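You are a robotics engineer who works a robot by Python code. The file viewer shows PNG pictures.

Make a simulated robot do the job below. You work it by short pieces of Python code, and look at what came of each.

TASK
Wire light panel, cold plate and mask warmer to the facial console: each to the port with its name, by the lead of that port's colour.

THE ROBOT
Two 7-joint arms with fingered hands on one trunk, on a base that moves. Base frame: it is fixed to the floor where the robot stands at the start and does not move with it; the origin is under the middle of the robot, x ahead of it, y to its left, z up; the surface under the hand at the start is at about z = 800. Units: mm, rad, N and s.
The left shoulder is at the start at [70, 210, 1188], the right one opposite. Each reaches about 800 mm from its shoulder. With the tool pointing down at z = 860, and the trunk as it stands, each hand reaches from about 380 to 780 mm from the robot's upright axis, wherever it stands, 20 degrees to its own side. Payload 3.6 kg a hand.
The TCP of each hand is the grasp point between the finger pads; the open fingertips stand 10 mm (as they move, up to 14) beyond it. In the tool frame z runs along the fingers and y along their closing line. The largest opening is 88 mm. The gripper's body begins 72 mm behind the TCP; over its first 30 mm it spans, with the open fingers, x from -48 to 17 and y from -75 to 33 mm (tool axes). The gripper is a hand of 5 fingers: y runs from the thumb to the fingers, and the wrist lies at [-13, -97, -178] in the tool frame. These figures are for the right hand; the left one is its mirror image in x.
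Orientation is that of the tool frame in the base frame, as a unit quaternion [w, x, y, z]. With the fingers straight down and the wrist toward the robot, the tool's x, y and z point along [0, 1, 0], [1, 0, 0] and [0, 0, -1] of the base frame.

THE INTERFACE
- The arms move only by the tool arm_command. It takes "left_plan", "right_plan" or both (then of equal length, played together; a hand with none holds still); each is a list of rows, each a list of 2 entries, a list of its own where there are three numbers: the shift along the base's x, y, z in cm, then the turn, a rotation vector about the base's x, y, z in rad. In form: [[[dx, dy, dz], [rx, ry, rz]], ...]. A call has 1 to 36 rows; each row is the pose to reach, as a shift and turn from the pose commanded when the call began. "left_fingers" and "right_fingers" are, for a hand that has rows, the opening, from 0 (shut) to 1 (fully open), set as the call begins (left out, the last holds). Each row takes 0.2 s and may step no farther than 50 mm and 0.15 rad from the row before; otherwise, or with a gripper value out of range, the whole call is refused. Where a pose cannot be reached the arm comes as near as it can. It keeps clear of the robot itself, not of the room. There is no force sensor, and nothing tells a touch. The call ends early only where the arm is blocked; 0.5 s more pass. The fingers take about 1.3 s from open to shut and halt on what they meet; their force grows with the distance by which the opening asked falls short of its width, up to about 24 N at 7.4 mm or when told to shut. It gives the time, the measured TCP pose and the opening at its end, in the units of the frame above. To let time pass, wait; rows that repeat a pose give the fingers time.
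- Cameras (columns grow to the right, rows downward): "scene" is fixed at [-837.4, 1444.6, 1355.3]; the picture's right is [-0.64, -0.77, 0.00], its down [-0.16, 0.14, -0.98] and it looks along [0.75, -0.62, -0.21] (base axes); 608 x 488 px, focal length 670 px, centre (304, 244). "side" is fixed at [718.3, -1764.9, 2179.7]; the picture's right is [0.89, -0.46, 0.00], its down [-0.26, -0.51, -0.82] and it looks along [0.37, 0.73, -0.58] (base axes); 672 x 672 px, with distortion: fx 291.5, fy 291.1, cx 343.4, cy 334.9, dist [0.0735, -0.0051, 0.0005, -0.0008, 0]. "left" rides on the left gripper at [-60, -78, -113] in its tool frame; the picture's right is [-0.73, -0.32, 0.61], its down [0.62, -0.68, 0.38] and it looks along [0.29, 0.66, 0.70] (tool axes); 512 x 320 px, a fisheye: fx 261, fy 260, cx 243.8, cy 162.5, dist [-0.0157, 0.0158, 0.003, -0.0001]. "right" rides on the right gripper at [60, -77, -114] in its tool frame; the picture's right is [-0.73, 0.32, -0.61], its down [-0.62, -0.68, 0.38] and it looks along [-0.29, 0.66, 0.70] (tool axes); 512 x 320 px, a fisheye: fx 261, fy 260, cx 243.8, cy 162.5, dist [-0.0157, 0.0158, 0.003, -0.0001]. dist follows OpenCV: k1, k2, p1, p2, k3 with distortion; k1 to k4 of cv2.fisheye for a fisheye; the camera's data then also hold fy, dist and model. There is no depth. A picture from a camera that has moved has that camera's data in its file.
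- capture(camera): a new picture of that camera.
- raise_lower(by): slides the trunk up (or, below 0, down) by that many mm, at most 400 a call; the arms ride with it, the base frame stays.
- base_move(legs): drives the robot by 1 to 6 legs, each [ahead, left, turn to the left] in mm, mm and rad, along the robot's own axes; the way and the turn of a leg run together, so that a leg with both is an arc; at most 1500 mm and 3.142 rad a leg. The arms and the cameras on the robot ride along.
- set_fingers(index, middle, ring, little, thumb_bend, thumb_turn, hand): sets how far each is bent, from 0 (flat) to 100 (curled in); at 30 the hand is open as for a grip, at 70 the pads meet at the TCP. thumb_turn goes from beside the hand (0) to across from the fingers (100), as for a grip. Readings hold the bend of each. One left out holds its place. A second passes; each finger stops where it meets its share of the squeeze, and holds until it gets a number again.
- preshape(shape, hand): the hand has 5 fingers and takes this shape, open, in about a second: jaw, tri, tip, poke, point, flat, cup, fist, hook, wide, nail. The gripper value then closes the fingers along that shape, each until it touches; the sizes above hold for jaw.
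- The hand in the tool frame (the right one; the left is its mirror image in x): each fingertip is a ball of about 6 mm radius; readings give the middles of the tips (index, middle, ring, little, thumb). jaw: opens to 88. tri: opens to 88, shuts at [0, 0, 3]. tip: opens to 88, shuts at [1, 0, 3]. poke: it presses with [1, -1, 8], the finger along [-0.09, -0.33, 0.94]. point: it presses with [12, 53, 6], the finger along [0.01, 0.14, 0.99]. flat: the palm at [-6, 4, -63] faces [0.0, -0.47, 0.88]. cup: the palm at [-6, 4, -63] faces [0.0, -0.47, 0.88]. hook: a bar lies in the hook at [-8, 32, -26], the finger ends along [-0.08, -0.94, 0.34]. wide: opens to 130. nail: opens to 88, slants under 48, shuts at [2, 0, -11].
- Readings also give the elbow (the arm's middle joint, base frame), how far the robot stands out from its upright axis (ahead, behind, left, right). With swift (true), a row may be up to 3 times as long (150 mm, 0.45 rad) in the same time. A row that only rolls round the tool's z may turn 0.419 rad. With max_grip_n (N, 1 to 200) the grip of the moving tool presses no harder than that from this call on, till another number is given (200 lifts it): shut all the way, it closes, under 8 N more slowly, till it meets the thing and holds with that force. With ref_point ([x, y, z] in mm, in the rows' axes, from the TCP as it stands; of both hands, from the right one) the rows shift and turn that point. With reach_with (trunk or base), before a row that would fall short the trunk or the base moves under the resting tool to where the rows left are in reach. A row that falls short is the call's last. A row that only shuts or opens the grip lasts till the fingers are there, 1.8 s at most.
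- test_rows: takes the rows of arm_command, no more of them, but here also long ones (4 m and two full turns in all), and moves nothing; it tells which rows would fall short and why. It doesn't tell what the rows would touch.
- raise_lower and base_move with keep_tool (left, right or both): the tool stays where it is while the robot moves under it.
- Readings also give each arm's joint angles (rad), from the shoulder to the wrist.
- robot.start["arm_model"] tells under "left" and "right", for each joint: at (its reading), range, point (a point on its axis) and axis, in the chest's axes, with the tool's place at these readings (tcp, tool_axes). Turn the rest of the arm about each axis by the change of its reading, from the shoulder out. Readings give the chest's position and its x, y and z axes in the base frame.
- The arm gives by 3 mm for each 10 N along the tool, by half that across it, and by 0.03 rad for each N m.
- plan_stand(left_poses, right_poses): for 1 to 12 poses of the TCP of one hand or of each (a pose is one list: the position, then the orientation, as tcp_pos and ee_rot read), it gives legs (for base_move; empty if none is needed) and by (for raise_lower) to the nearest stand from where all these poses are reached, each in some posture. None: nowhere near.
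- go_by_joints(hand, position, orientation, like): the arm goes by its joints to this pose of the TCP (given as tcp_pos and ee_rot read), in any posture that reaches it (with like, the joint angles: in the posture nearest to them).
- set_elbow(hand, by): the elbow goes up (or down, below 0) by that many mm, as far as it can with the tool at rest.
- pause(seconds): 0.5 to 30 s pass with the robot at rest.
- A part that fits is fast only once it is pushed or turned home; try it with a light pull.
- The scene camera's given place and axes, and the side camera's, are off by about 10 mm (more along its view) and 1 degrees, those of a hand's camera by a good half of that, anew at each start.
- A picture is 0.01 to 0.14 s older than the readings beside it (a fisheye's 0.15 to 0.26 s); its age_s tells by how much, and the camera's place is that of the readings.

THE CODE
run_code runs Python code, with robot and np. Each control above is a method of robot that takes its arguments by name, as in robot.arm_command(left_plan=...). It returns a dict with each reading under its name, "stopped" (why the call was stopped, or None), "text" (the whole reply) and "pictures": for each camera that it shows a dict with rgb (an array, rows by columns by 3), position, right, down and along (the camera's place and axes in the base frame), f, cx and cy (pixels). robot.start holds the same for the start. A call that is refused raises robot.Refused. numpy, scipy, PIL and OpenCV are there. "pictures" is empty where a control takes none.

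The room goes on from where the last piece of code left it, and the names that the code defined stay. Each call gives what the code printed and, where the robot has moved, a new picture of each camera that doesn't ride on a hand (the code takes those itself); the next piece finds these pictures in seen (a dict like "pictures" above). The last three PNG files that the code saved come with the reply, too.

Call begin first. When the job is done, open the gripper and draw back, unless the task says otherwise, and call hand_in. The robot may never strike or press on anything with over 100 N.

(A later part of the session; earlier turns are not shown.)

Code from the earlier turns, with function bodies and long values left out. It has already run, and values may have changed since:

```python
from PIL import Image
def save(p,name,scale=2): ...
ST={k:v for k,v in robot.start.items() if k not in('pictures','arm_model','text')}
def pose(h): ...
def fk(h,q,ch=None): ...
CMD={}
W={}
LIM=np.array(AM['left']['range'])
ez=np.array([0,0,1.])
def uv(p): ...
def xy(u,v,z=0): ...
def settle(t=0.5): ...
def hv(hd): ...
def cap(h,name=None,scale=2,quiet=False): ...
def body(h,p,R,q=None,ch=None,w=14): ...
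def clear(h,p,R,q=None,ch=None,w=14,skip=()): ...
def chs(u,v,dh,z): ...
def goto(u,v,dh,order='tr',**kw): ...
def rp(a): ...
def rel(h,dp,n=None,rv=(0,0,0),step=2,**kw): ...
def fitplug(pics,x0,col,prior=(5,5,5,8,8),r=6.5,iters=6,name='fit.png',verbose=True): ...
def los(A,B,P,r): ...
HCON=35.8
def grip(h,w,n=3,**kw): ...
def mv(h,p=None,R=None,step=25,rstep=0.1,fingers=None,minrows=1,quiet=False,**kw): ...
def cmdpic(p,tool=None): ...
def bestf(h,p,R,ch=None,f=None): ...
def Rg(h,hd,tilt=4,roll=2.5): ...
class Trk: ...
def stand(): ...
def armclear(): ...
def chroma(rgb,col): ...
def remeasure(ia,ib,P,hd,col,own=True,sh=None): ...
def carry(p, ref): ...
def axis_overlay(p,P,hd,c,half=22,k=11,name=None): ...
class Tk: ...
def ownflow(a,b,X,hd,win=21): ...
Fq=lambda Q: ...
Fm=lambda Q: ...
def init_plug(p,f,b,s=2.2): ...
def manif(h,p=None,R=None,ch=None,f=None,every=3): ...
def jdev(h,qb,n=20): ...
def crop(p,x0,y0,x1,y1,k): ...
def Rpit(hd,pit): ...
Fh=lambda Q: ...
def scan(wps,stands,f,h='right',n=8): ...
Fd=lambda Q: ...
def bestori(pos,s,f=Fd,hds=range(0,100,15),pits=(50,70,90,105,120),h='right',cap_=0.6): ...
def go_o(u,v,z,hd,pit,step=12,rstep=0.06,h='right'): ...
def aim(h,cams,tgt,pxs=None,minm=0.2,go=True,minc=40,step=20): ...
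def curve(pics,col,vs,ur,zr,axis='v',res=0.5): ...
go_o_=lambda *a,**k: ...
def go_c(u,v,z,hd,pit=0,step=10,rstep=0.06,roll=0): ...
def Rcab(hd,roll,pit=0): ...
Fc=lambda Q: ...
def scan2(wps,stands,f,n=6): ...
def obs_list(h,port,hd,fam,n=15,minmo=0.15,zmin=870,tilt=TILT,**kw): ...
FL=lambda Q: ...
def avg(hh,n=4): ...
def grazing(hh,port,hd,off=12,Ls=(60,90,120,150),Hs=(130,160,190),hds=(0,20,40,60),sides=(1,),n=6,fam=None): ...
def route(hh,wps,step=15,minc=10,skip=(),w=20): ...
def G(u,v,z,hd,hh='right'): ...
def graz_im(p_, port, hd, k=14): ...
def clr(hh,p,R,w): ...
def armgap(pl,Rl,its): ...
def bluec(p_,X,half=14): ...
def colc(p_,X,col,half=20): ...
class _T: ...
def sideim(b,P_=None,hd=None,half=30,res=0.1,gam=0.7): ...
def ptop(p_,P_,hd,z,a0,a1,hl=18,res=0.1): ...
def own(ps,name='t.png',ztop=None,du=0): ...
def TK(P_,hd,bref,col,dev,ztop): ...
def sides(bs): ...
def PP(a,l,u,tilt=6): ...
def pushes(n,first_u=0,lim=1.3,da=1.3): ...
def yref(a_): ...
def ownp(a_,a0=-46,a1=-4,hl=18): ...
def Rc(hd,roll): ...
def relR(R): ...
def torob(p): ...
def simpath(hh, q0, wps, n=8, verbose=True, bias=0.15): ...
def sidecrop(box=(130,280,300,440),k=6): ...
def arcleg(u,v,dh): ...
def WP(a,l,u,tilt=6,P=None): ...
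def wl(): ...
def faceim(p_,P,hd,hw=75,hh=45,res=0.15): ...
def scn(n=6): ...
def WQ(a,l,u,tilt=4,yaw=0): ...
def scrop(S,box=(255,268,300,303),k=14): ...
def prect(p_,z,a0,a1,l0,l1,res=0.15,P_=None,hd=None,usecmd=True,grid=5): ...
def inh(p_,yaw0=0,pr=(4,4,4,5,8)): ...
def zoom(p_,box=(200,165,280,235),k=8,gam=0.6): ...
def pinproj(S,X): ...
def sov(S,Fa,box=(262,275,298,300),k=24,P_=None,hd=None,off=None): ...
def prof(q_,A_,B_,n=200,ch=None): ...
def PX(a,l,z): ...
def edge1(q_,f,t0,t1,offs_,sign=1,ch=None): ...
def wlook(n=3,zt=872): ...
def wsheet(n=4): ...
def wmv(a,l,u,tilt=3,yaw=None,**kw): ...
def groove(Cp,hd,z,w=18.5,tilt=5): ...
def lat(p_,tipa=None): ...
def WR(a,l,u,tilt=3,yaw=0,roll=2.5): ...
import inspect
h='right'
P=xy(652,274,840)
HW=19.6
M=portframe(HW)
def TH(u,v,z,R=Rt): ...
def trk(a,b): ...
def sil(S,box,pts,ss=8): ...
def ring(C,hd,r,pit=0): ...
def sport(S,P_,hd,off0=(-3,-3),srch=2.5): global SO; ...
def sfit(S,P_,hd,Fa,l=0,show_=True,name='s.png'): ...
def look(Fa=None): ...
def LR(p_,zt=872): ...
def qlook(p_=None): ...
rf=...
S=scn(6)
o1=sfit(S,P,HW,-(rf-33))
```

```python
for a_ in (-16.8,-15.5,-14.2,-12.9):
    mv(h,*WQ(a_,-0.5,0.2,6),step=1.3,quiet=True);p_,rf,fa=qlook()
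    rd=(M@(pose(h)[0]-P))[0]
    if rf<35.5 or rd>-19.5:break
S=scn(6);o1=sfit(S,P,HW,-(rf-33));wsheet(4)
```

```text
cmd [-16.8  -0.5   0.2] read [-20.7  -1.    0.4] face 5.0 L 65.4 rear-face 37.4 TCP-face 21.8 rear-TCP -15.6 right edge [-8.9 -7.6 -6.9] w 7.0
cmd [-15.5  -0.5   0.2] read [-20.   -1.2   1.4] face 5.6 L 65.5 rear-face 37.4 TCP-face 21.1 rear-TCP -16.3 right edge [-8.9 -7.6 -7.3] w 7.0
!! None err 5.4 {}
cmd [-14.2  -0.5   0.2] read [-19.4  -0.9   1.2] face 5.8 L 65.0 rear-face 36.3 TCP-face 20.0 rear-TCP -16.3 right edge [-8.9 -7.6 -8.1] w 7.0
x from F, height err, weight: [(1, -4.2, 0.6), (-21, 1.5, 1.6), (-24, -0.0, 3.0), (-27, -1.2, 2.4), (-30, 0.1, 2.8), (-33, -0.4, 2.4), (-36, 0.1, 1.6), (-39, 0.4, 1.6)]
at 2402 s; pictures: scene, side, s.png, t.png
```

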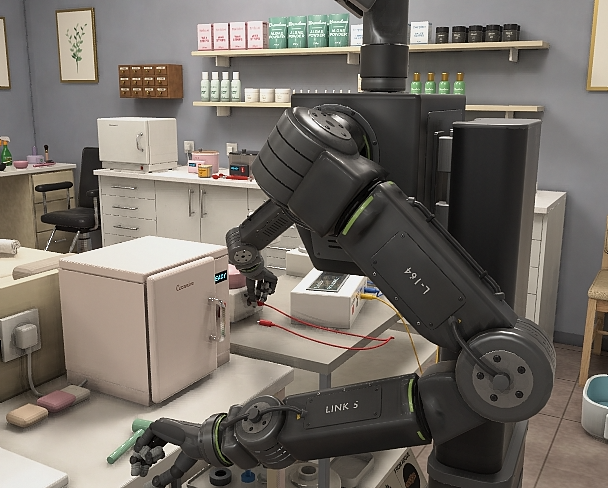

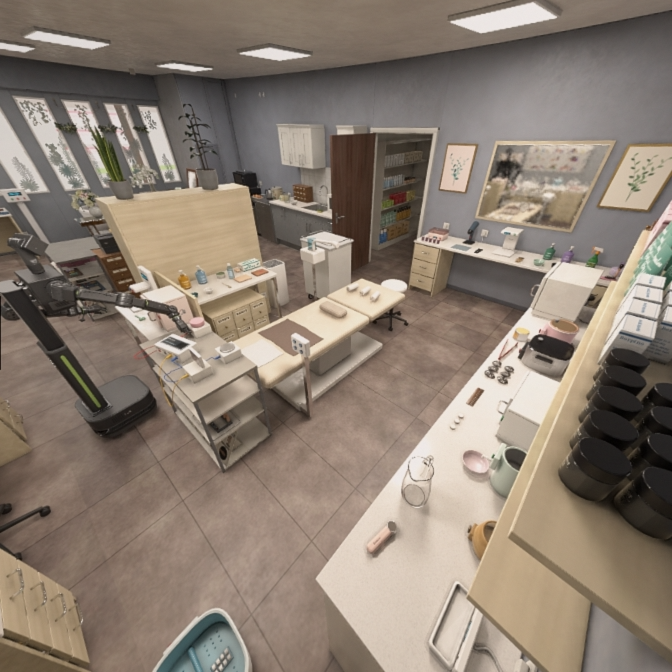

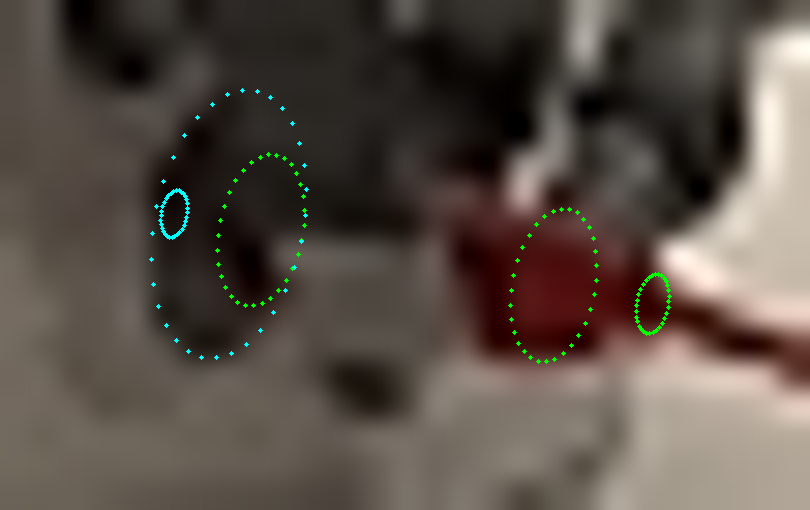

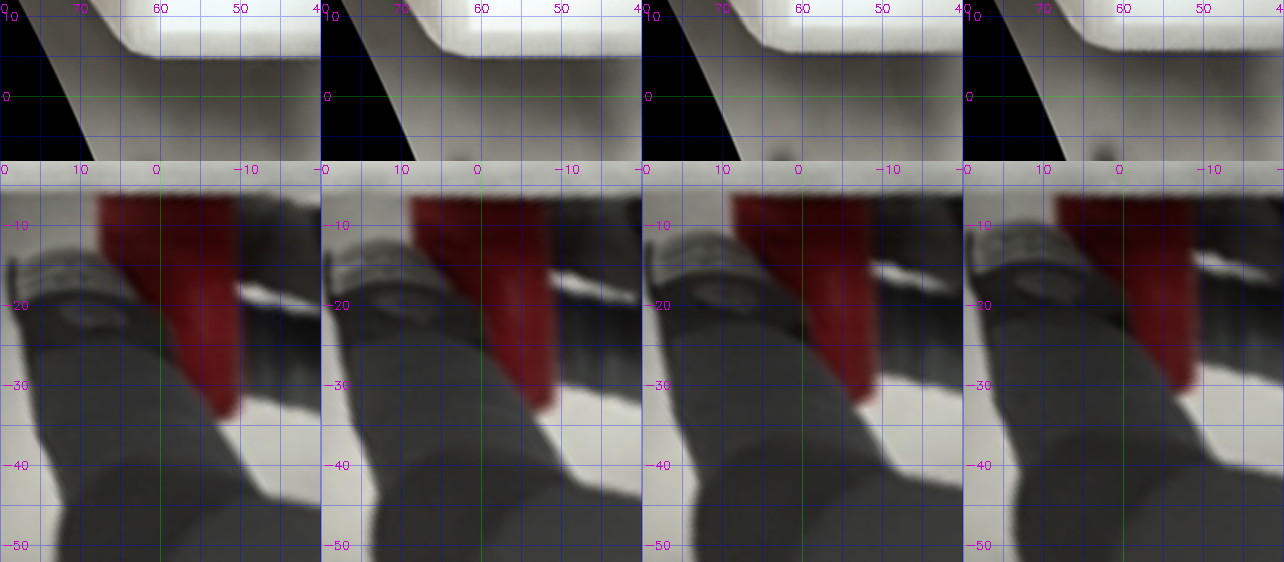

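```python
prev=rf
for a_ in (-12.9,-11.6,-10.3,-9.0):
    mv(h,*WQ(a_,-0.5,0.2,6),step=1.3,quiet=True);p_,rf,fa=qlook()
    if rf<33.6:break
S=scn(6);o1=sfit(S,P,HW,-(rf-33));wsheet(4)
```

```text
cmd [-12.9  -0.5   0.2] read [-16.4  -0.4  -0.9] face 4.6 L 64.4 rear-face 33.0 TCP-face 17.5 rear-TCP -15.5 right edge [-8.8 -7.5 -3.4] w 6.9
x from F, height err, weight: [(0, -4.6, 0.9), (-18, 1.3, 0.8), (-21, -0.2, 2.5), (-24, -0.6, 3.0), (-27, -1.2, 2.5), (-30, -0.4, 2.8), (-33, -0.5, 2.1), (-36, -0.5, 1.6), (-40, -0.8, 1.5)]
at 2403 s; pictures: scene, side, s.png, t.png
```

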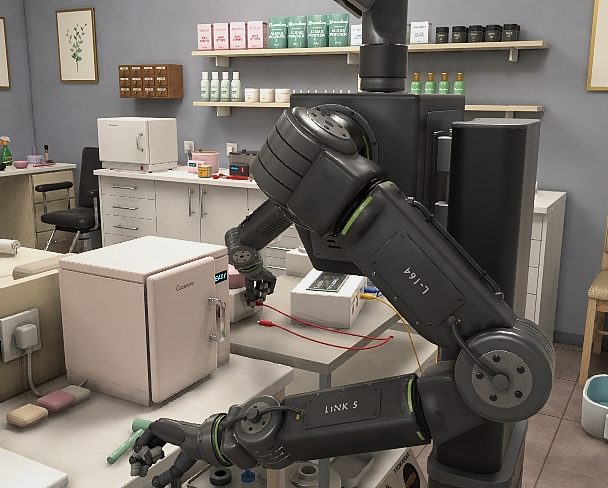

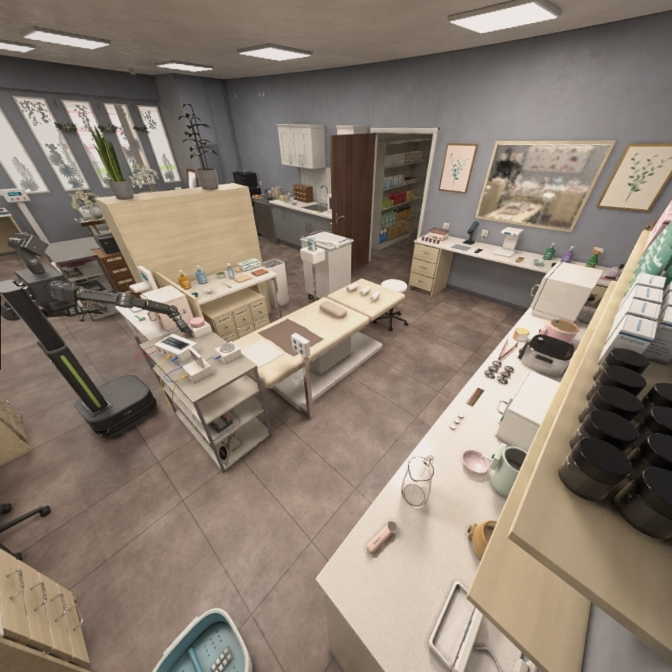

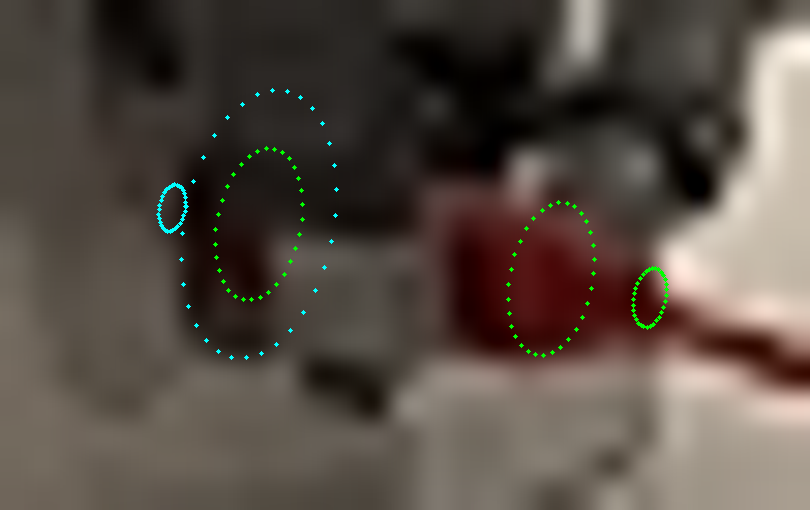

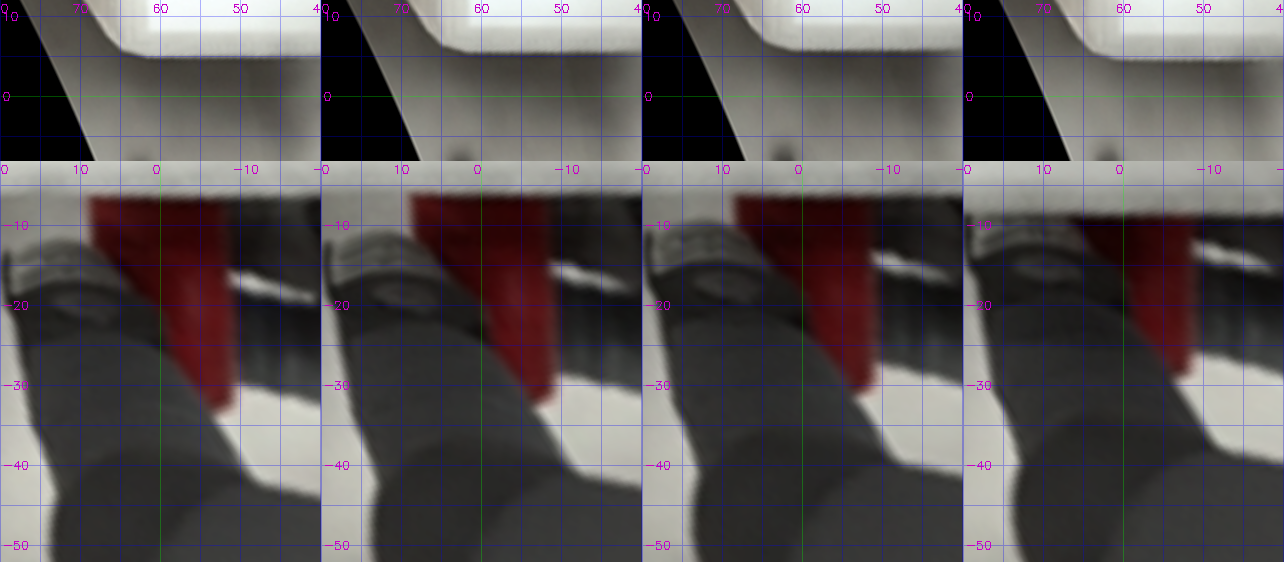

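```python
for a_ in (-11.4,-10.2,-13,-16,-17.5,-19):
    mv(h,*WQ(a_,-0.5,0.2,6),step=1.5,quiet=True);p_,rf,fa=qlook()
mv(h,*WQ(-16.3,-0.5,0.2,6),step=1.5,quiet=True);qlook()
grip(h,21,n=3);qlook()
wsheet(4)
```

```text
cmd [-11.4  -0.5   0.2] read [-16.2  -0.6  -0.5] face 5.6 L 64.5 rear-face 32.3 TCP-face 17.0 rear-TCP -15.3 right edge [-7.8 -7.6 -4.2] w 6.9
!! None err 5.8 {}
cmd [-10.2  -0.5   0.2] read [-16.   -0.7  -0.4] face 6.7 L 60.9 rear-face 32.6 TCP-face 16.9 rear-TCP -15.7 right edge [-8.9 -7.4 -4.4] w 6.9
cmd [-13.   -0.5   0.2] read [-16.6  -0.   -0.9] face 3.9 L 64.5 rear-face 32.4 TCP-face 16.9 rear-TCP -15.5 right edge [-8.1 -7.6 -2.2] w 6.9
cmd [-16.   -0.5   0.2] read [-16.7   1.2   0.4] face 2.3 L 63.7 rear-face 32.5 TCP-face 18.3 rear-TCP -14.2 right edge [-7.7 -7.5 -5.3] w 6.5
cmd [-17.5  -0.5   0.2] read [-18.9   0.1   0. ] face 1.9 L 63.4 rear-face 32.8 TCP-face 19.4 rear-TCP -13.3 right edge [-7.6 -7.4 -8.4] w 6.5
cmd [-19.   -0.5   0.2] read [-19.    0.1   0.2] face 0.5 L 63.5 rear-face 32.9 TCP-face 19.5 rear-TCP -13.3 right edge [-8.2 -7.5 -7.2] w 6.9
cmd [-16.3  -0.5   0.2] read [-16.9   1.6   0.3] face 3.0 L 63.7 rear-face 33.4 TCP-face 19.3 rear-TCP -14.1 right edge [-8.1 -7.1 -7.9] w 7.2
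grip 20.7 [60.0, 61.0, 96.0, 97.0, 60.0, 100.0] [6.3, 15.9, 4.1] [-7.7, 15.9, 2.5] [-0.2, -16.6, 3.0]
cmd [-16.3  -0.5   0.2] read [-17.2  -0.1   1.5] face 2.8 L 64.9 rear-face 33.6 TCP-face 19.1 rear-TCP -14.5 right edge [-6.8 -6.1 -5.9] w 20.7
at 2409 s; pictures: scene, side, t.png
```

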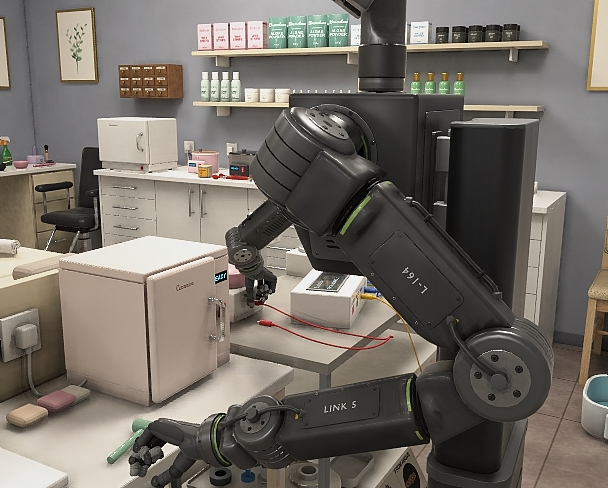

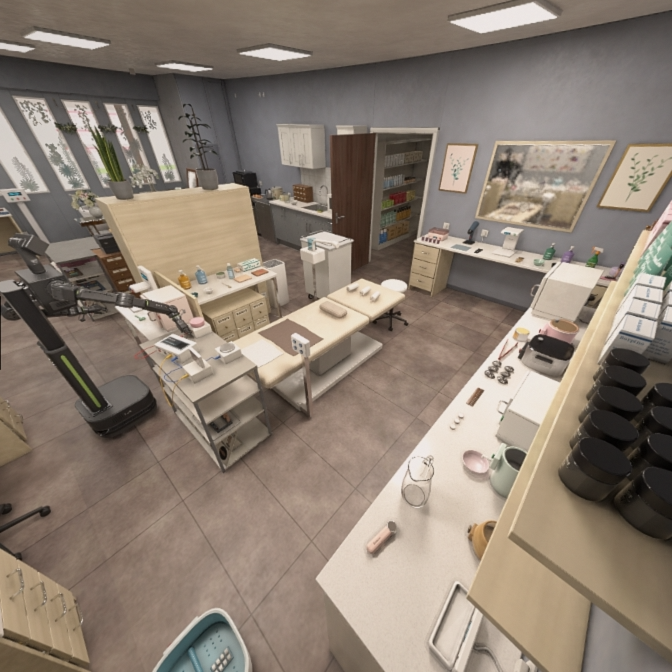

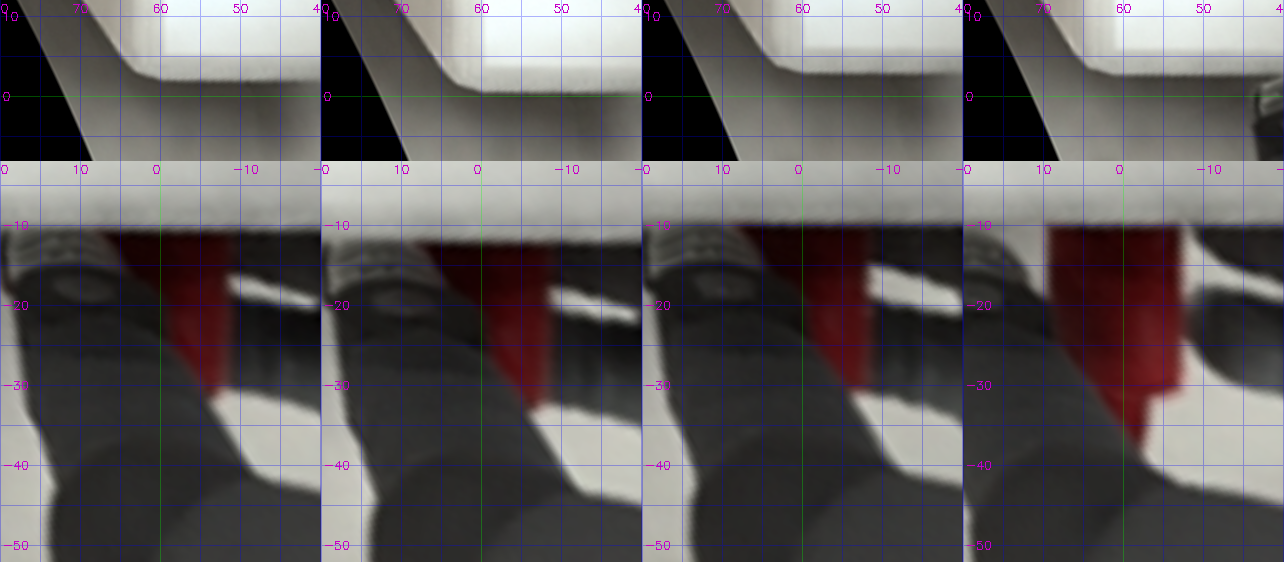

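```python
mv(h,*WQ(-21,-0.5,25,6),step=3,quiet=True)
mv(h,*WQ(-55,0,25,4),step=6);settle()
pg=avg(h,4);pg['cmd']=CMD[h]
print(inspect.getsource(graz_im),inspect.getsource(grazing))
Image.fromarray(graz_im(pg,PX(1.5,0,840),HW)).save('t.png');save(pg,'r.png',2)
```

```text
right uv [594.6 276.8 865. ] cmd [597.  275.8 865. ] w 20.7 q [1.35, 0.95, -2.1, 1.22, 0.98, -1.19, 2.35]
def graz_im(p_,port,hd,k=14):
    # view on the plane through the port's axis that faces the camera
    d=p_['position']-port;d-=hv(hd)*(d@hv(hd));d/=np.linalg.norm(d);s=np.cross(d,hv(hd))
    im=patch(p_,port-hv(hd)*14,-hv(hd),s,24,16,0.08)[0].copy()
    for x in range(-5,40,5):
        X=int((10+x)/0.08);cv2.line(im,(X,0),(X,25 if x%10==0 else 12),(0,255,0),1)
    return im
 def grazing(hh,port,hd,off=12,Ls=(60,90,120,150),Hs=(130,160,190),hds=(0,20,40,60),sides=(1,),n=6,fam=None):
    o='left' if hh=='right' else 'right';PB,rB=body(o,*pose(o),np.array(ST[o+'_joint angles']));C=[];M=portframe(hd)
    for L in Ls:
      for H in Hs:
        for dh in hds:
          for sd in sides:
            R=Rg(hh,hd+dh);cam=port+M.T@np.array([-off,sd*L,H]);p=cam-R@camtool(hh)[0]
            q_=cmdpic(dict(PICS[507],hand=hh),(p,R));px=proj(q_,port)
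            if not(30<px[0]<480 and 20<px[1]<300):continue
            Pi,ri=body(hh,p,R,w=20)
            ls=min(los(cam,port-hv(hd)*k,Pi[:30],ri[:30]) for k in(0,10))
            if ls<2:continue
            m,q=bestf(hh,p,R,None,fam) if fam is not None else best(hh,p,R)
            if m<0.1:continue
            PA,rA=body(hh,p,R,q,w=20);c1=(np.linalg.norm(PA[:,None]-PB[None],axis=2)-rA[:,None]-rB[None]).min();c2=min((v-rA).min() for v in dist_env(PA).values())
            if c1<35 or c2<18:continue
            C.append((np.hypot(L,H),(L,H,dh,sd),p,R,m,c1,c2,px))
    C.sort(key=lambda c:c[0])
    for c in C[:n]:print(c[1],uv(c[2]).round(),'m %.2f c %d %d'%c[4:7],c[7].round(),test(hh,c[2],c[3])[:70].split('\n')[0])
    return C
at 2414 s; pictures: scene, side, t.png, r.png
```

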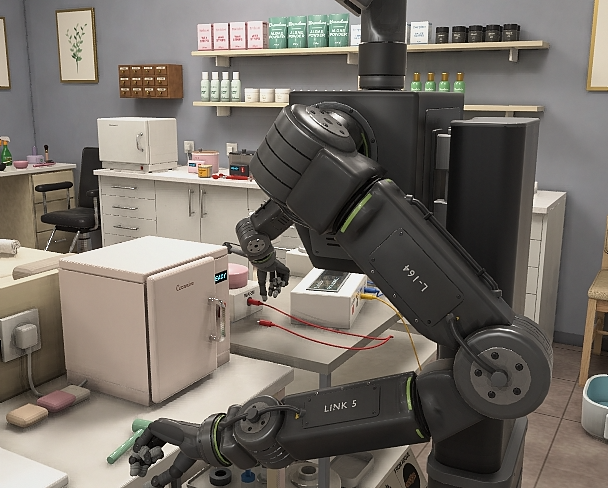

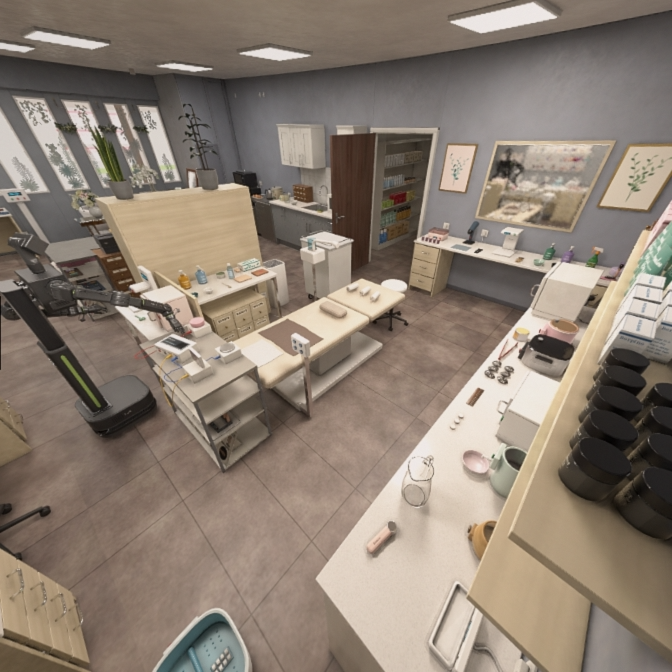

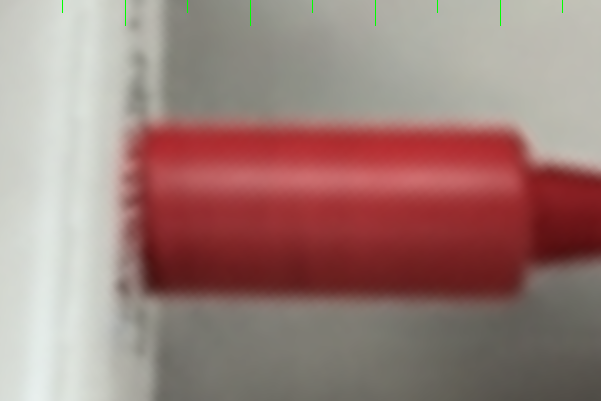

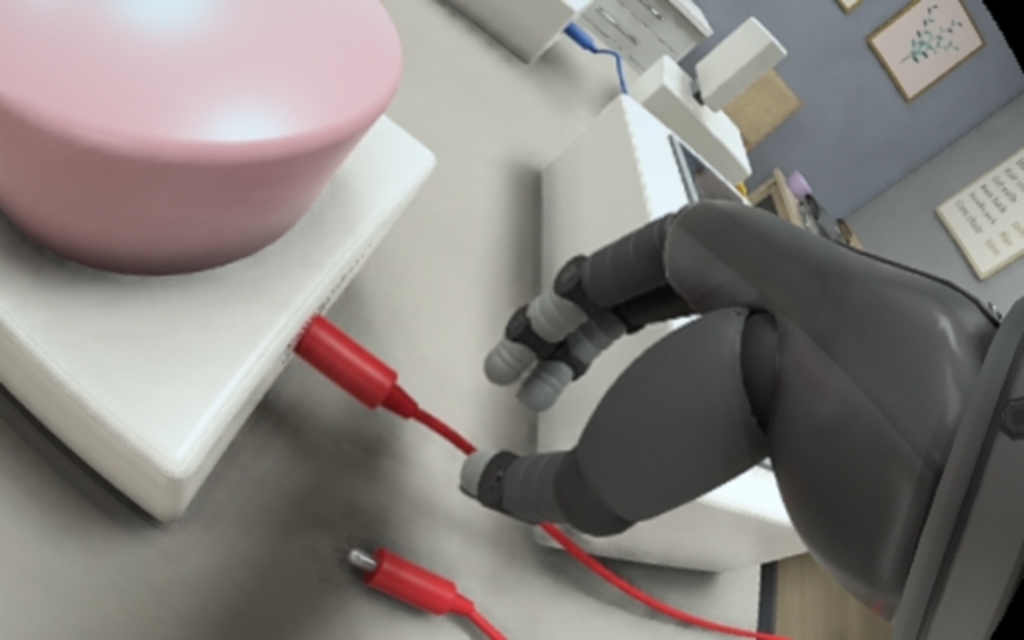

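```python
print(RNG if 'RNG' in globals() else None)
p=cap(h,quiet=True)
xB=fitplug([p],list(xy(596,316,806.5))+[23,0],'red',prior=(8,8,.01,10,.01),name='a.png')
for fr in (17,15,13):
    gp=xB[:3]-hv(xB[3])*fr;gp[2]=810;print(fr,uv(gp),clear(h,gp,Rg(h,xB[3]),w=24,skip=('table',)))
```

```text
None
plug F uv [592.8 316.5 806.5] yaw 22.1 pitch 0.0 r 6.63 n [37] rms 0.07
17 [575.8 316.3 810. ] [(7.0, 'console', 23), (32.0, 'cabinet', 34), (59.0, 'warm', 4)]
15 [577.8 316.4 810. ] [(7.0, 'console', 23), (32.0, 'cabinet', 34), (57.0, 'warm', 4)]
13 [579.8 316.4 810. ] [(7.0, 'console', 23), (32.0, 'cabinet', 34), (55.0, 'warm', 4)]
at 2414 s; pictures: a.png
```

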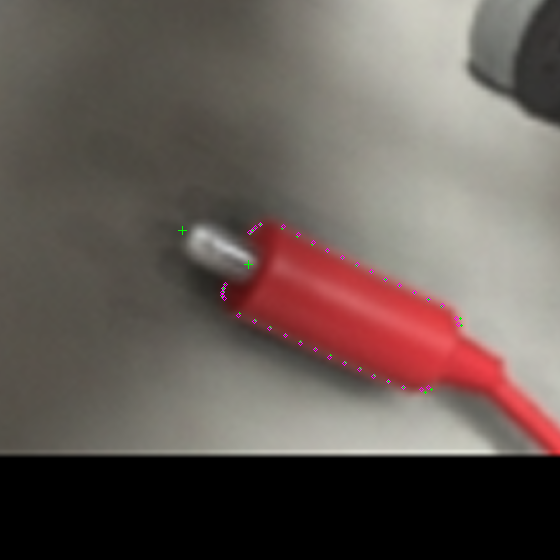

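```python
PR=W['cRed'].copy();SC=np.array(cap('scene',quiet=True)['position'])
qL=np.array(ST['left_joint angles']);qR=np.array(ST['right_joint angles'])
def robo(S_,qR_,pR,RR):
    ch=chs(*S_);c,C=ch;X=[];r=[]
    for x_ in (-120,-40,40):
        for y_ in (-130,0,130):
            for z_ in (-70,30,120):X.append(c+C@[x_-30,y_,z_]);r.append(85)
    for z_ in np.arange(500,1330,80):X.append(xy(S_[0],S_[1],z_)+C@[-200,0,0]);r.append(100)
    pl,Rl,_,_=fk('left',qL,ch);A,ra=body('left',pl,Rl,qL,ch);B,rb=body('right',pR,RR,qR_,ch)
    return (np.array(X),np.array(r)),(A,ra+10),(B[-12:],rb[-12:]+5)
near=lambda Q:np.linalg.norm(Q-qR,axis=1)<1.6
poses=[(xy(576,316,810),Rg(h,22)),(xy(450,325,850),Rg(h,28)),(PR-hv(HCON)*75+ez*4,Rg(h,HCON)),(PR-hv(HCON)*15,Rg(h,HCON,6))]
R_=[]
for dh in (-20,-10,0,10):
  for u_ in (-130,-90,-50,-10,30,60):
    if u_>62-abs(dh)*2:continue
    for v_ in (680,740,800,860):
      for z_ in (1200,1260,1320):
        S_=(u_,v_,dh,z_);ch=chs(*S_);ms=[]
        for p_,Rr in poses:
            m,q=bestf(h,p_,Rr,ch,near);ms.append(m)
            if m<0.1:break
        if min(ms)<0.1:continue
        ls=[min(los(SC,PR-hv(HCON)*k,*b) for k in(0,50)) for b in robo(S_,q,*poses[-1])]
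        R_.append((min(ms),S_,np.round(ms,2).tolist(),np.round(ls).tolist()))
R_.sort(key=lambda t:-t[0])
for t in R_[:8]:print(t[1:])
print()
for t in [t for t in R_ if min(t[3])>10][:12]:print(t[1:])
```

```text
((30, 860, 10, 1260), [0.45, 0.29, 0.51, 0.56], [-21.0, -30.0, 79.0])
((30, 860, 0, 1260), [0.45, 0.28, 0.52, 0.55], [-19.0, -36.0, 79.0])
((30, 800, 0, 1320), [0.46, 0.25, 0.57, 0.62], [56.0, 13.0, 79.0])
((-50, 860, 10, 1200), [0.44, 0.23, 0.78, 0.72], [-8.0, -20.0, 79.0])
((60, 860, 0, 1320), [0.54, 0.36, 0.23, 0.7], [36.0, -23.0, 79.0])
((30, 860, 10, 1200), [0.34, 0.21, 0.63, 0.73], [-77.0, -53.0, 79.0])
((-10, 800, 10, 1260), [0.39, 0.2, 0.57, 0.62], [14.0, 24.0, 79.0])
((-10, 860, 0, 1200), [0.38, 0.2, 0.66, 0.58], [-65.0, -54.0, 79.0])

((30, 800, 0, 1320), [0.46, 0.25, 0.57, 0.62], [56.0, 13.0, 79.0])
((-10, 800, 10, 1260), [0.39, 0.2, 0.57, 0.62], [14.0, 24.0, 79.0])
((30, 800, 10, 1320), [0.47, 0.3, 0.19, 0.28], [56.0, 34.0, 79.0])
((-10, 740, 10, 1320), [0.41, 0.19, 0.32, 0.4], [89.0, 45.0, 79.0])
((30, 740, 0, 1320), [0.36, 0.19, 0.44, 0.44], [76.0, 11.0, 79.0])
((30, 740, 10, 1320), [0.38, 0.17, 0.17, 0.26], [78.0, 27.0, 79.0])
((-10, 740, 10, 1260), [0.31, 0.13, 0.47, 0.4], [42.0, 50.0, 79.0])
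((-10, 680, 10, 1320), [0.32, 0.11, 0.18, 0.32], [115.0, 39.0, 79.0])
((-90, 740, 10, 1200), [0.29, 0.11, 0.35, 0.33], [77.0, 50.0, 79.0])
((-50, 680, 10, 1260), [0.29, 0.1, 0.28, 0.25], [95.0, 98.0, 79.0])
at 2414 s; pictures: none, as the robot has not moved
```

```python
s0=stand();print(s0,uv(PR-hv(HCON)*75),uv(PR-hv(HCON)*15))
for S1 in ([30,795,3,1315],[15,800,3,1295],[30,830,3,1300]):
    print(S1)
    wps=[(597,276,865,19.6,2.5,4,*s0),(580,320,900,30,2.5,4,*s0),(580,320,900,30,2.5,4,*S1),(576,316,810,22,2.5,4,*S1),(570,325,835,22,2.5,4,*S1),(520,335,848,26,2.5,4,*S1),(420,325,848,33,2.5,4,*S1),(335,300,848,36,2.5,4,*S1),(322,186,844,35.8,2.5,4,*S1),(381,201,841,35.8,2.5,6,*S1)]
    simpath(h,qR,wps,n=4)
```

```text
[  61.1  762.8    3.7 1285.1] [322.6 186.5 841.1] [380.7 201.3 841.1]
[30, 795, 3, 1315]
[580, 320, 900, 30, 2.5, 4, np.float64(61.1115556952612), np.float64(762.7785247111412), np.float64(3.710142985756221), np.float64(1285.1)] m 0.19 jump 0.19 [1.6, 1.0, -2.3, 1.5, 0.9, -1.2, 2.4] (16.0, 'console', 23)
[580, 320, 900, 30, 2.5, 4, 30, 795, 3, 1315] m 0.21 jump 0.17 [1.4, 0.9, -2.2, 1.2, 1.0, -1.1, 2.3] (31.0, 'cabinet', 37)
[576, 316, 810, 22, 2.5, 4, 30, 795, 3, 1315] m 0.34 jump 0.22 [1.1, 0.7, -2.1, 0.7, 1.1, -1.0, 2.3] (6.0, 'console', 23)
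[570, 325, 835, 22, 2.5, 4, 30, 795, 3, 1315] m 0.38 jump 0.09 [1.2, 0.7, -2.2, 1.0, 1.1, -1.0, 2.4] (9.0, 'console', 23)
[520, 335, 848, 26, 2.5, 4, 30, 795, 3, 1315] m 0.28 jump 0.18 [1.3, 0.9, -2.3, 1.4, 0.9, -1.1, 2.5] (13.0, 'console', 11)
[420, 325, 848, 33, 2.5, 4, 30, 795, 3, 1315] m 0.22 jump 0.21 [1.3, 1.2, -2.3, 1.7, 0.5, -1.1, 2.7] (21.0, 'console', 4)
[335, 300, 848, 36, 2.5, 4, 30, 795, 3, 1315] m 0.16 jump 0.48 [1.0, 1.4, -2.1, 1.9, 0.3, -1.1, 2.7] (31.0, 'console', 4)
[322, 186, 844, 35.8, 2.5, 4, 30, 795, 3, 1315] m 0.21 jump 0.90 [1.1, 1.5, -2.3, 1.6, 0.3, -0.8, 2.6] (35.0, 'console', 4)
[381, 201, 841, 35.8, 2.5, 6, 30, 795, 3, 1315] m 0.33 jump 0.08 [1.1, 1.4, -2.1, 1.5, 0.4, -0.8, 2.5] (4.0, 'console', 4)
[15, 800, 3, 1295]
[580, 320, 900, 30, 2.5, 4, np.float64(61.1115556952612), np.float64(762.7785247111412), np.float64(3.710142985756221), np.float64(1285.1)] m 0.19 jump 0.19 [1.6, 1.0, -2.3, 1.5, 0.9, -1.2, 2.4] (16.0, 'console', 23)
[580, 320, 900, 30, 2.5, 4, 15, 800, 3, 1295] m 0.21 jump 0.18 [1.4, 0.9, -2.2, 1.2, 1.0, -1.1, 2.2] (31.0, 'cabinet', 37)
[576, 316, 810, 22, 2.5, 4, 15, 800, 3, 1295] m 0.33 jump 0.21 [1.1, 0.7, -2.1, 0.7, 1.1, -1.0, 2.2] (6.0, 'console', 23)
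[570, 325, 835, 22, 2.5, 4, 15, 800, 3, 1295] m 0.37 jump 0.09 [1.3, 0.7, -2.2, 0.9, 1.1, -1.0, 2.3] (9.0, 'console', 23)
[520, 335, 848, 26, 2.5, 4, 15, 800, 3, 1295] m 0.29 jump 0.18 [1.4, 0.9, -2.3, 1.3, 0.9, -1.1, 2.5] (13.0, 'console', 11)
[420, 325, 848, 33, 2.5, 4, 15, 800, 3, 1295] m 0.21 jump 0.21 [1.4, 1.2, -2.4, 1.7, 0.6, -1.1, 2.6] (21.0, 'console', 4)
[335, 300, 848, 36, 2.5, 4, 15, 800, 3, 1295] m 0.09 jump 0.48 [1.1, 1.5, -2.1, 1.9, 0.3, -1.1, 2.6] (31.0, 'console', 4)
[322, 186, 844, 35.8, 2.5, 4, 15, 800, 3, 1295] m 0.19 jump 2.33 [-1.0, 1.5, -0.0, 1.6, 0.3, -0.8, 2.4] (35.0, 'console', 4)
[381, 201, 841, 35.8, 2.5, 6, 15, 800, 3, 1295] m 0.38 jump 0.32 [-0.5, 1.2, -0.1, 1.5, 0.3, -1.0, 1.9] (4.0, 'console', 4)
[30, 830, 3, 1300]
[580, 320, 900, 30, 2.5, 4, np.float64(61.1115556952612), np.float64(762.7785247111412), np.float64(3.710142985756221), np.float64(1285.1)] m 0.19 jump 0.19 [1.6, 1.0, -2.3, 1.5, 0.9, -1.2, 2.4] (16.0, 'console', 23)
[580, 320, 900, 30, 2.5, 4, 30, 830, 3, 1300] m 0.22 jump 0.18 [1.4, 1.0, -2.2, 1.2, 1.0, -1.0, 2.2] (31.0, 'cabinet', 37)
[576, 316, 810, 22, 2.5, 4, 30, 830, 3, 1300] m 0.38 jump 0.22 [1.1, 0.7, -1.9, 0.7, 1.0, -1.0, 2.1] (6.0, 'console', 23)
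[570, 325, 835, 22, 2.5, 4, 30, 830, 3, 1300] m 0.37 jump 0.09 [1.2, 0.8, -2.0, 0.9, 1.0, -1.0, 2.2] (9.0, 'console', 23)
[520, 335, 848, 26, 2.5, 4, 30, 830, 3, 1300] m 0.30 jump 0.16 [1.4, 1.0, -2.3, 1.3, 0.9, -1.1, 2.5] (13.0, 'console', 11)
[420, 325, 848, 33, 2.5, 4, 30, 830, 3, 1300] m 0.23 jump 0.22 [1.4, 1.3, -2.3, 1.7, 0.5, -1.1, 2.6] (21.0, 'console', 4)
[335, 300, 848, 36, 2.5, 4, 30, 830, 3, 1300] m 0.18 jump 1.86 [0.0, 1.5, -1.1, 1.9, 0.3, -1.0, 2.5] (31.0, 'console', 4)
[322, 186, 844, 35.8, 2.5, 4, 30, 830, 3, 1300] m 0.07 jump 1.95 [-1.1, 1.5, 0.0, 1.5, 0.3, -0.7, 2.4] (35.0, 'console', 4)
[381, 201, 841, 35.8, 2.5, 6, 30, 830, 3, 1300] m 0.31 jump 0.37 [-0.5, 1.2, -0.1, 1.4, 0.4, -0.8, 1.9] (4.0, 'console', 4)
at 2414 s; pictures: none, as the robot has not moved
```

```python
R_=[]
route2=[(450,328,848,30,2.5,4),(380,315,848,34,2.5,4),(335,280,848,36,2.5,4),(322,186,844,35.8,2.5,4),(381,201,841,35.8,2.5,6)]
_,qm=simpath(h,qR,[(597,276,865,19.6,2.5,4,*s0),(576,316,810,22,2.5,4,*s0),(530,335,848,26,2.5,4,*s0)],n=4)
for dh in (-15,-5,4):
  for u_ in (-150,-110,-70,-30):
    for v_ in (660,720,780):
      for z_ in (1285,):
        S_=[u_,v_,dh,z_]
        wps=[(530,335,848,26,2.5,4,*s0),(490,332,848,28,2.5,4,*s0),(490,332,848,28,2.5,4,*S_)]+[(*w_,*S_) for w_ in route2]
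        m,q=simpath(h,qm,wps,n=3,verbose=False)
        if m<0.08:continue
        mq=np.minimum(q-LIM[:,0],LIM[:,1]-q).min()
        ls=[min(los(SC,PR-hv(HCON)*k,*b) for k in(0,50)) for b in robo(S_,q,*poses[-1])]
        R_.append((m,S_,round(mq,2),q.round(1).tolist(),np.round(ls).tolist()))
R_.sort(key=lambda t:-t[0])
for t in R_[:14]:print(round(t[0],2),t[1:])
```

```text
[576, 316, 810, 22, 2.5, 4, np.float64(61.1115556952612), np.float64(762.7785247111412), np.float64(3.710142985756221), np.float64(1285.1)] m 0.27 jump 0.12 [1.3, 0.8, -2.2, 1.2, 1.0, -1.1, 2.5] (-1.0, 'console', 23)
[530, 335, 848, 26, 2.5, 4, np.float64(61.1115556952612), np.float64(762.7785247111412), np.float64(3.710142985756221), np.float64(1285.1)] m 0.19 jump 0.17 [1.4, 1.0, -2.3, 1.6, 0.8, -1.2, 2.6] (7.0, 'console', 20)
0.13 ([-70, 660, -15, 1285], np.float64(0.3), [1.4, 0.7, -2.2, 1.4, 0.7, -1.1, 2.4], [102.0, 45.0, 79.0])
0.13 ([-70, 720, -15, 1285], np.float64(0.42), [1.3, 0.8, -2.1, 1.3, 0.7, -1.0, 2.2], [75.0, 54.0, 79.0])
0.13 ([-30, 720, -15, 1285], np.float64(0.36), [1.3, 0.9, -2.1, 1.5, 0.6, -1.1, 2.3], [59.0, 26.0, 79.0])
0.13 ([-30, 780, -15, 1285], np.float64(0.49), [1.2, 0.9, -1.9, 1.3, 0.6, -0.9, 2.1], [34.0, -2.0, 79.0])
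0.13 ([-110, 660, -5, 1285], np.float64(0.33), [1.3, 0.8, -2.2, 1.4, 0.7, -1.1, 2.4], [137.0, 80.0, 79.0])
0.13 ([-110, 720, -5, 1285], np.float64(0.44), [1.3, 0.9, -2.1, 1.3, 0.7, -1.0, 2.2], [108.0, 91.0, 79.0])
0.13 ([-70, 720, -5, 1285], np.float64(0.38), [1.2, 1.0, -2.0, 1.4, 0.6, -1.0, 2.3], [84.0, 72.0, 79.0])
0.13 ([-70, 780, -5, 1285], np.float64(0.53), [1.2, 1.1, -2.0, 1.3, 0.7, -0.9, 2.2], [55.0, 47.0, 79.0])
0.13 ([-30, 780, -5, 1285], np.float64(0.5), [1.1, 1.2, -1.9, 1.4, 0.6, -0.9, 2.2], [38.0, 24.0, 79.0])
0.13 ([-150, 660, 4, 1285], np.float64(0.37), [1.3, 1.0, -2.1, 1.3, 0.8, -1.0, 2.4], [179.0, 114.0, 79.0])
0.13 ([-150, 720, 4, 1285], np.float64(0.48), [1.2, 1.0, -2.0, 1.2, 0.8, -0.9, 2.2], [151.0, 127.0, 79.0])
0.13 ([-110, 720, 4, 1285], np.float64(0.42), [1.1, 1.2, -1.9, 1.4, 0.6, -1.0, 2.3], [122.0, 107.0, 79.0])
0.13 ([-110, 780, 4, 1285], np.float64(0.59), [1.1, 1.2, -1.9, 1.2, 0.7, -0.8, 2.1], [93.0, 89.0, 79.0])
0.13 ([-70, 720, 4, 1285], np.float64(0.37), [1.0, 1.3, -1.8, 1.5, 0.5, -1.0, 2.3], [95.0, 90.0, 79.0])
at 2414 s; pictures: none, as the robot has not moved
```

```python
R_=[]
for dh in (-8,0,6):
  for u_ in (-70,-45,-20):
    for v_ in (750,790):
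      for z_ in (1215,1250):
        S_=[u_,v_,dh,z_]
        wps=[(585,325,880,26,2.5,4,*s0),(585,325,880,26,2.5,4,*S_),(576,316,810,22,2.5,4,*S_),(530,335,848,28,2.5,4,*S_),(450,328,848,36,2.5,4,*S_)]+[(*w_,*S_) for w_ in [(380,315,848,40,2.5,4),(335,280,848,40,2.5,4),(322,186,844,35.8,2.5,4),(381,201,841,35.8,2.5,6)]]
        m,q=simpath(h,qR,wps,n=3,verbose=False)
        if m<0.08:continue
        mq=np.minimum(q-LIM[:,0],LIM[:,1]-q).min()
        ls=[min(los(SC,PR-hv(HCON)*k,*b) for k in(0,50)) for b in robo(S_,q,*poses[-1])]
        R_.append((m,S_,round(float(mq),2),q.round(1).tolist(),np.round(ls).tolist(),round(float(bestf(h,*poses[0],chs(*S_),near)[0]),2)))
R_.sort(key=lambda t:-t[0])
for t in R_[:20]:print(round(t[0],2),t[1:])
```

```text
0.08 ([-20, 750, -8, 1215], 0.3, [1.4, 1.2, -2.0, 1.7, 0.6, -1.1, 2.2], [-9.0, -18.0, 79.0], 0.29)
at 2414 s; pictures: none, as the robot has not moved
```

```python
grip(h,24,n=2)
route(h,[(xy(600,300,880),Rg(h,22)),(xy(590,320,880),Rg(h,23))],step=8,minc=5)
goto(32,800,3.7,keep_tool='right')
route(h,[(xy(582,318,835),Rg(h,22))],step=6,minc=4)
settle();p=avg(h,2);p['cmd']=CMD[h]
xB=fitplug([cmdpic(p)],xB,'red',prior=(8,8,.01,10,.01),name='a.png')
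gR=Rg(h,xB[3],tilt=4);gp=xB[:3]-hv(xB[3])*16;gp[2]=812
print(clear(h,gp,gR,w=24,skip=('table',)))
mv(h,gp+ez*8,gR,step=3,quiet=True);mv(h,gp,gR,step=2);settle()
p=avg(h,2);p['cmd']=CMD[h]
xB=fitplug([cmdpic(p)],xB,'red',prior=(8,8,.01,10,.01),name='a.png');print('F in tool',CMD[h][1].T@(xB[:3]-CMD[h][0]))
save(p,'r.png',2)
```

```text
grip 22.5 [58.0, 59.0, 95.0, 96.0, 60.0, 100.0] [6.6, 17.8, 4.2] [-6.8, 18.1, 2.8] [0.6, -17.2, 1.6]
route (11.0, 'console', 23, array([597., 279., 867.])) other 590 every row is in reach
right uv [589.4 319.4 881.1] cmd [590. 320. 880.] w 22.6 q [1.39, 0.97, -2.09, 1.4, 0.92, -1.29, 2.42]
base None [-263.9, 752.9, 0.443]
 at uv [ 30.4 797.2] dh 3.882030324295471
route (9.0, 'console', 23, array([582., 318., 835.])) other 626 every row is in reach
right uv [581.8 319.  834.9] cmd [582. 318. 835.] w 22.8 q [1.24, 0.84, -2.06, 1.03, 0.99, -1.1, 2.29]
plug F uv [592.2 314.2 806.5] yaw 21.4 pitch 0.0 r 6.85 n [27] rms 0.14
[(5.0, 'console', 23), (34.0, 'cabinet', 34), (59.0, 'warm', 4)]
right uv [576.6 315.4 812.6] cmd [576.2 314.2 812. ] w 22.8 q [1.18, 0.81, -2.05, 0.96, 0.99, -1.06, 2.31]
plug F uv [593.5 314.4 806.5] yaw 22.2 pitch 0.0 r 6.95 n [30] rms 0.20
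F in tool [16.9 -0.4  6.7]
at 2425 s; pictures: scene, side, a.png, r.png
```

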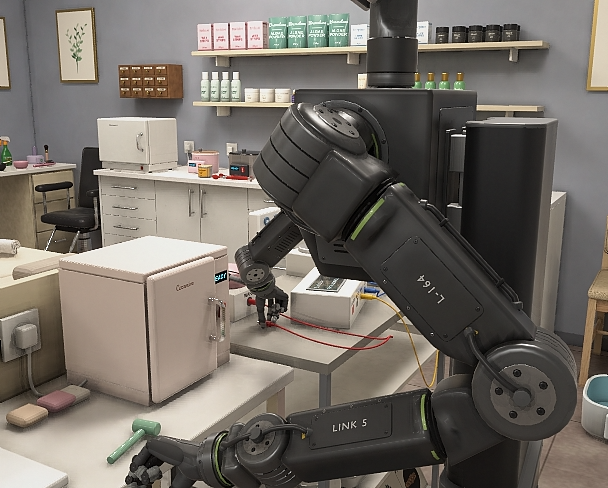

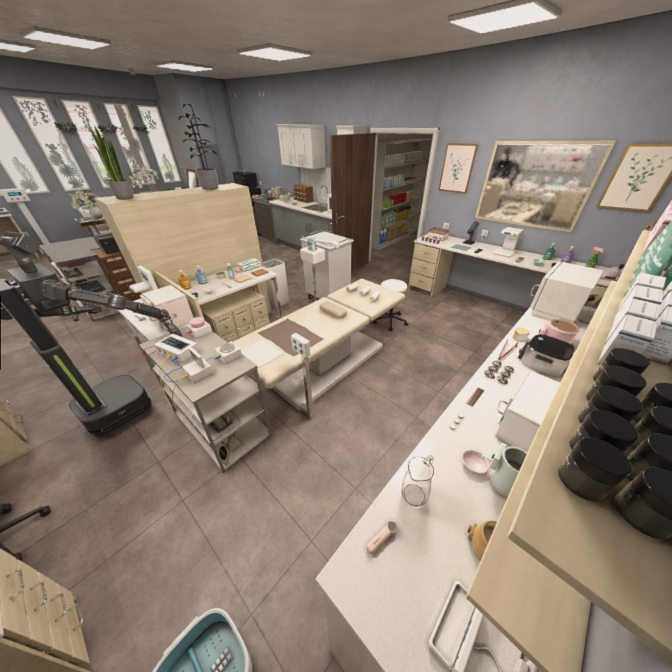

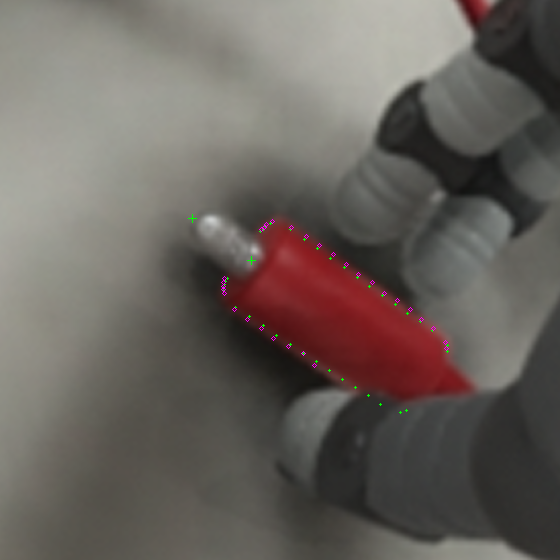

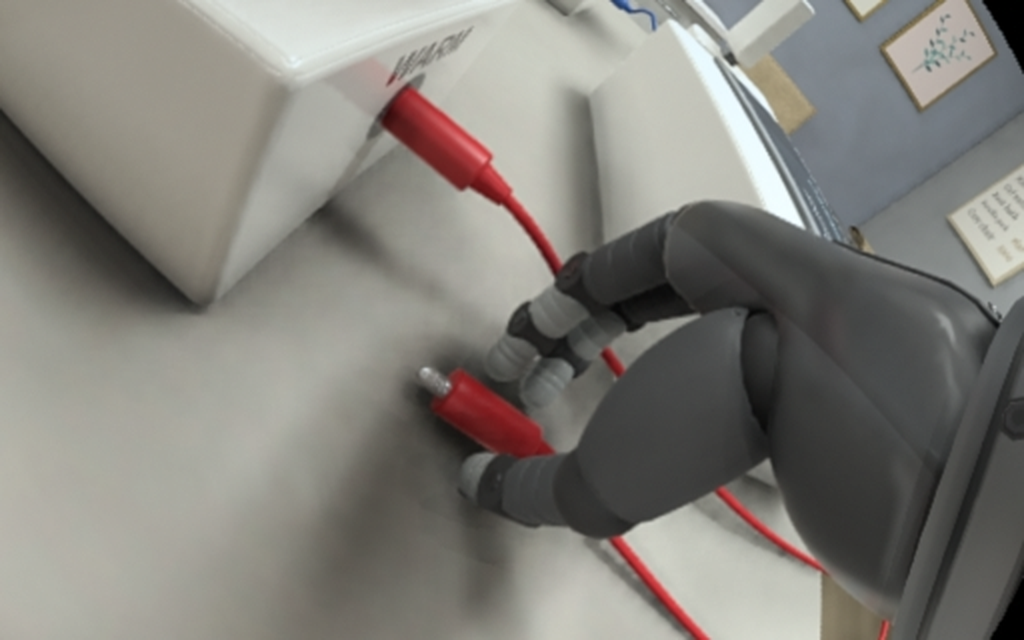

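```python
g2=gp.copy();g2[2]=808.7
mv(h,g2,gR,step=1.2)
grip(h,0,n=8,max_grip_n=9)
pa=avg(h,2);pa['cmd']=CMD[h];pa['st']=dict(ST);zpick=pose(h)[0][2];print('z',zpick)
def inhand_edges(p_):
    t,R=p_['cmd'];q_=cmdpic(p_,(t,R));ch=chroma(p_['rgb'],'red');T_=lambda x,y:t+R@np.array([x,y,3.7+0.07*x])
    Rr=[edge1(q_,lambda s,o:T_(o,s),0,14,(x_-1,x_,x_+1),-1,ch) for x_ in (-7,2,11)]
    Ll=[edge1(q_,lambda s,o:T_(o,s),-17,-4,(x_-1,x_,x_+1),1,ch) for x_ in (11,)]
    fr=edge1(q_,lambda s,o:T_(s,o),10,24,(Ll[0]+2,Ll[0]+2.5),-1,ch)
    print('  right',np.round(Rr,1),'left',np.round(Ll,1),'front %.1f'%fr,'w',p_['st'][h+'_width'],p_['st'][h+'_bend']);return np.array(Rr)
e0=inhand_edges(pa)
def chk2(lim=2.0):
    p_=cap(h,quiet=True);e=inhand_edges(p_);CH_.append(p_)
    if np.abs(e-e0).max()>lim or ST[h+'_width']<5:raise RuntimeError('plug moved in the hand')
CH_=[pa]
rel(h,ez*5,n=2)
mv(h,xy(570,324,830),Rg(h,23),step=5,quiet=True);chk2()
mv(h,xy(525,335,842),Rg(h,27),step=8,quiet=True);chk2()
mv(h,xy(490,333,845),Rg(h,30),step=8);chk2()
Image.fromarray(np.hstack([zoom(q_,(195,160,295,260),4,0.8) for q_ in CH_])).save('t.png')
```

```text
right uv [576.8 315.7 811. ] cmd [576.2 314.2 808.7] w 24.3 q [1.17, 0.8, -2.05, 0.95, 0.99, -1.05, 2.3]
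grip 7.3 [68.0, 69.0, 100.0, 100.0, 63.0, 100.0] [7.1, 6.6, 4.3] [-6.4, 8.5, 2.8] [-0.1, -13.8, 2.1]
z 810.9
  right [5.7 5.1 4.3] left [-12.4] front 18.2 w 7.3 [68.0, 69.0, 100.0, 100.0, 63.0, 100.0]
  right [5.5 4.6 3.2] left [-12.4] front 17.9 w 6.9 [68.0, 68.0, 100.0, 100.0, 63.0, 100.0]
  right [5.6 4.5 3.2] left [-12.4] front 18.2 w 6.9 [68.0, 68.0, 100.0, 100.0, 63.0, 100.0]
right uv [488.9 334.2 845.9] cmd [490. 333. 845.] w 6.9 q [1.33, 1.14, -2.17, 1.61, 0.7, -1.18, 2.5]
  right [5.6 4.4 3.2] left [-12.3] front 18.2 w 6.9 [68.0, 68.0, 100.0, 100.0, 63.0, 100.0]
at 2434 s; pictures: scene, side, t.png
```

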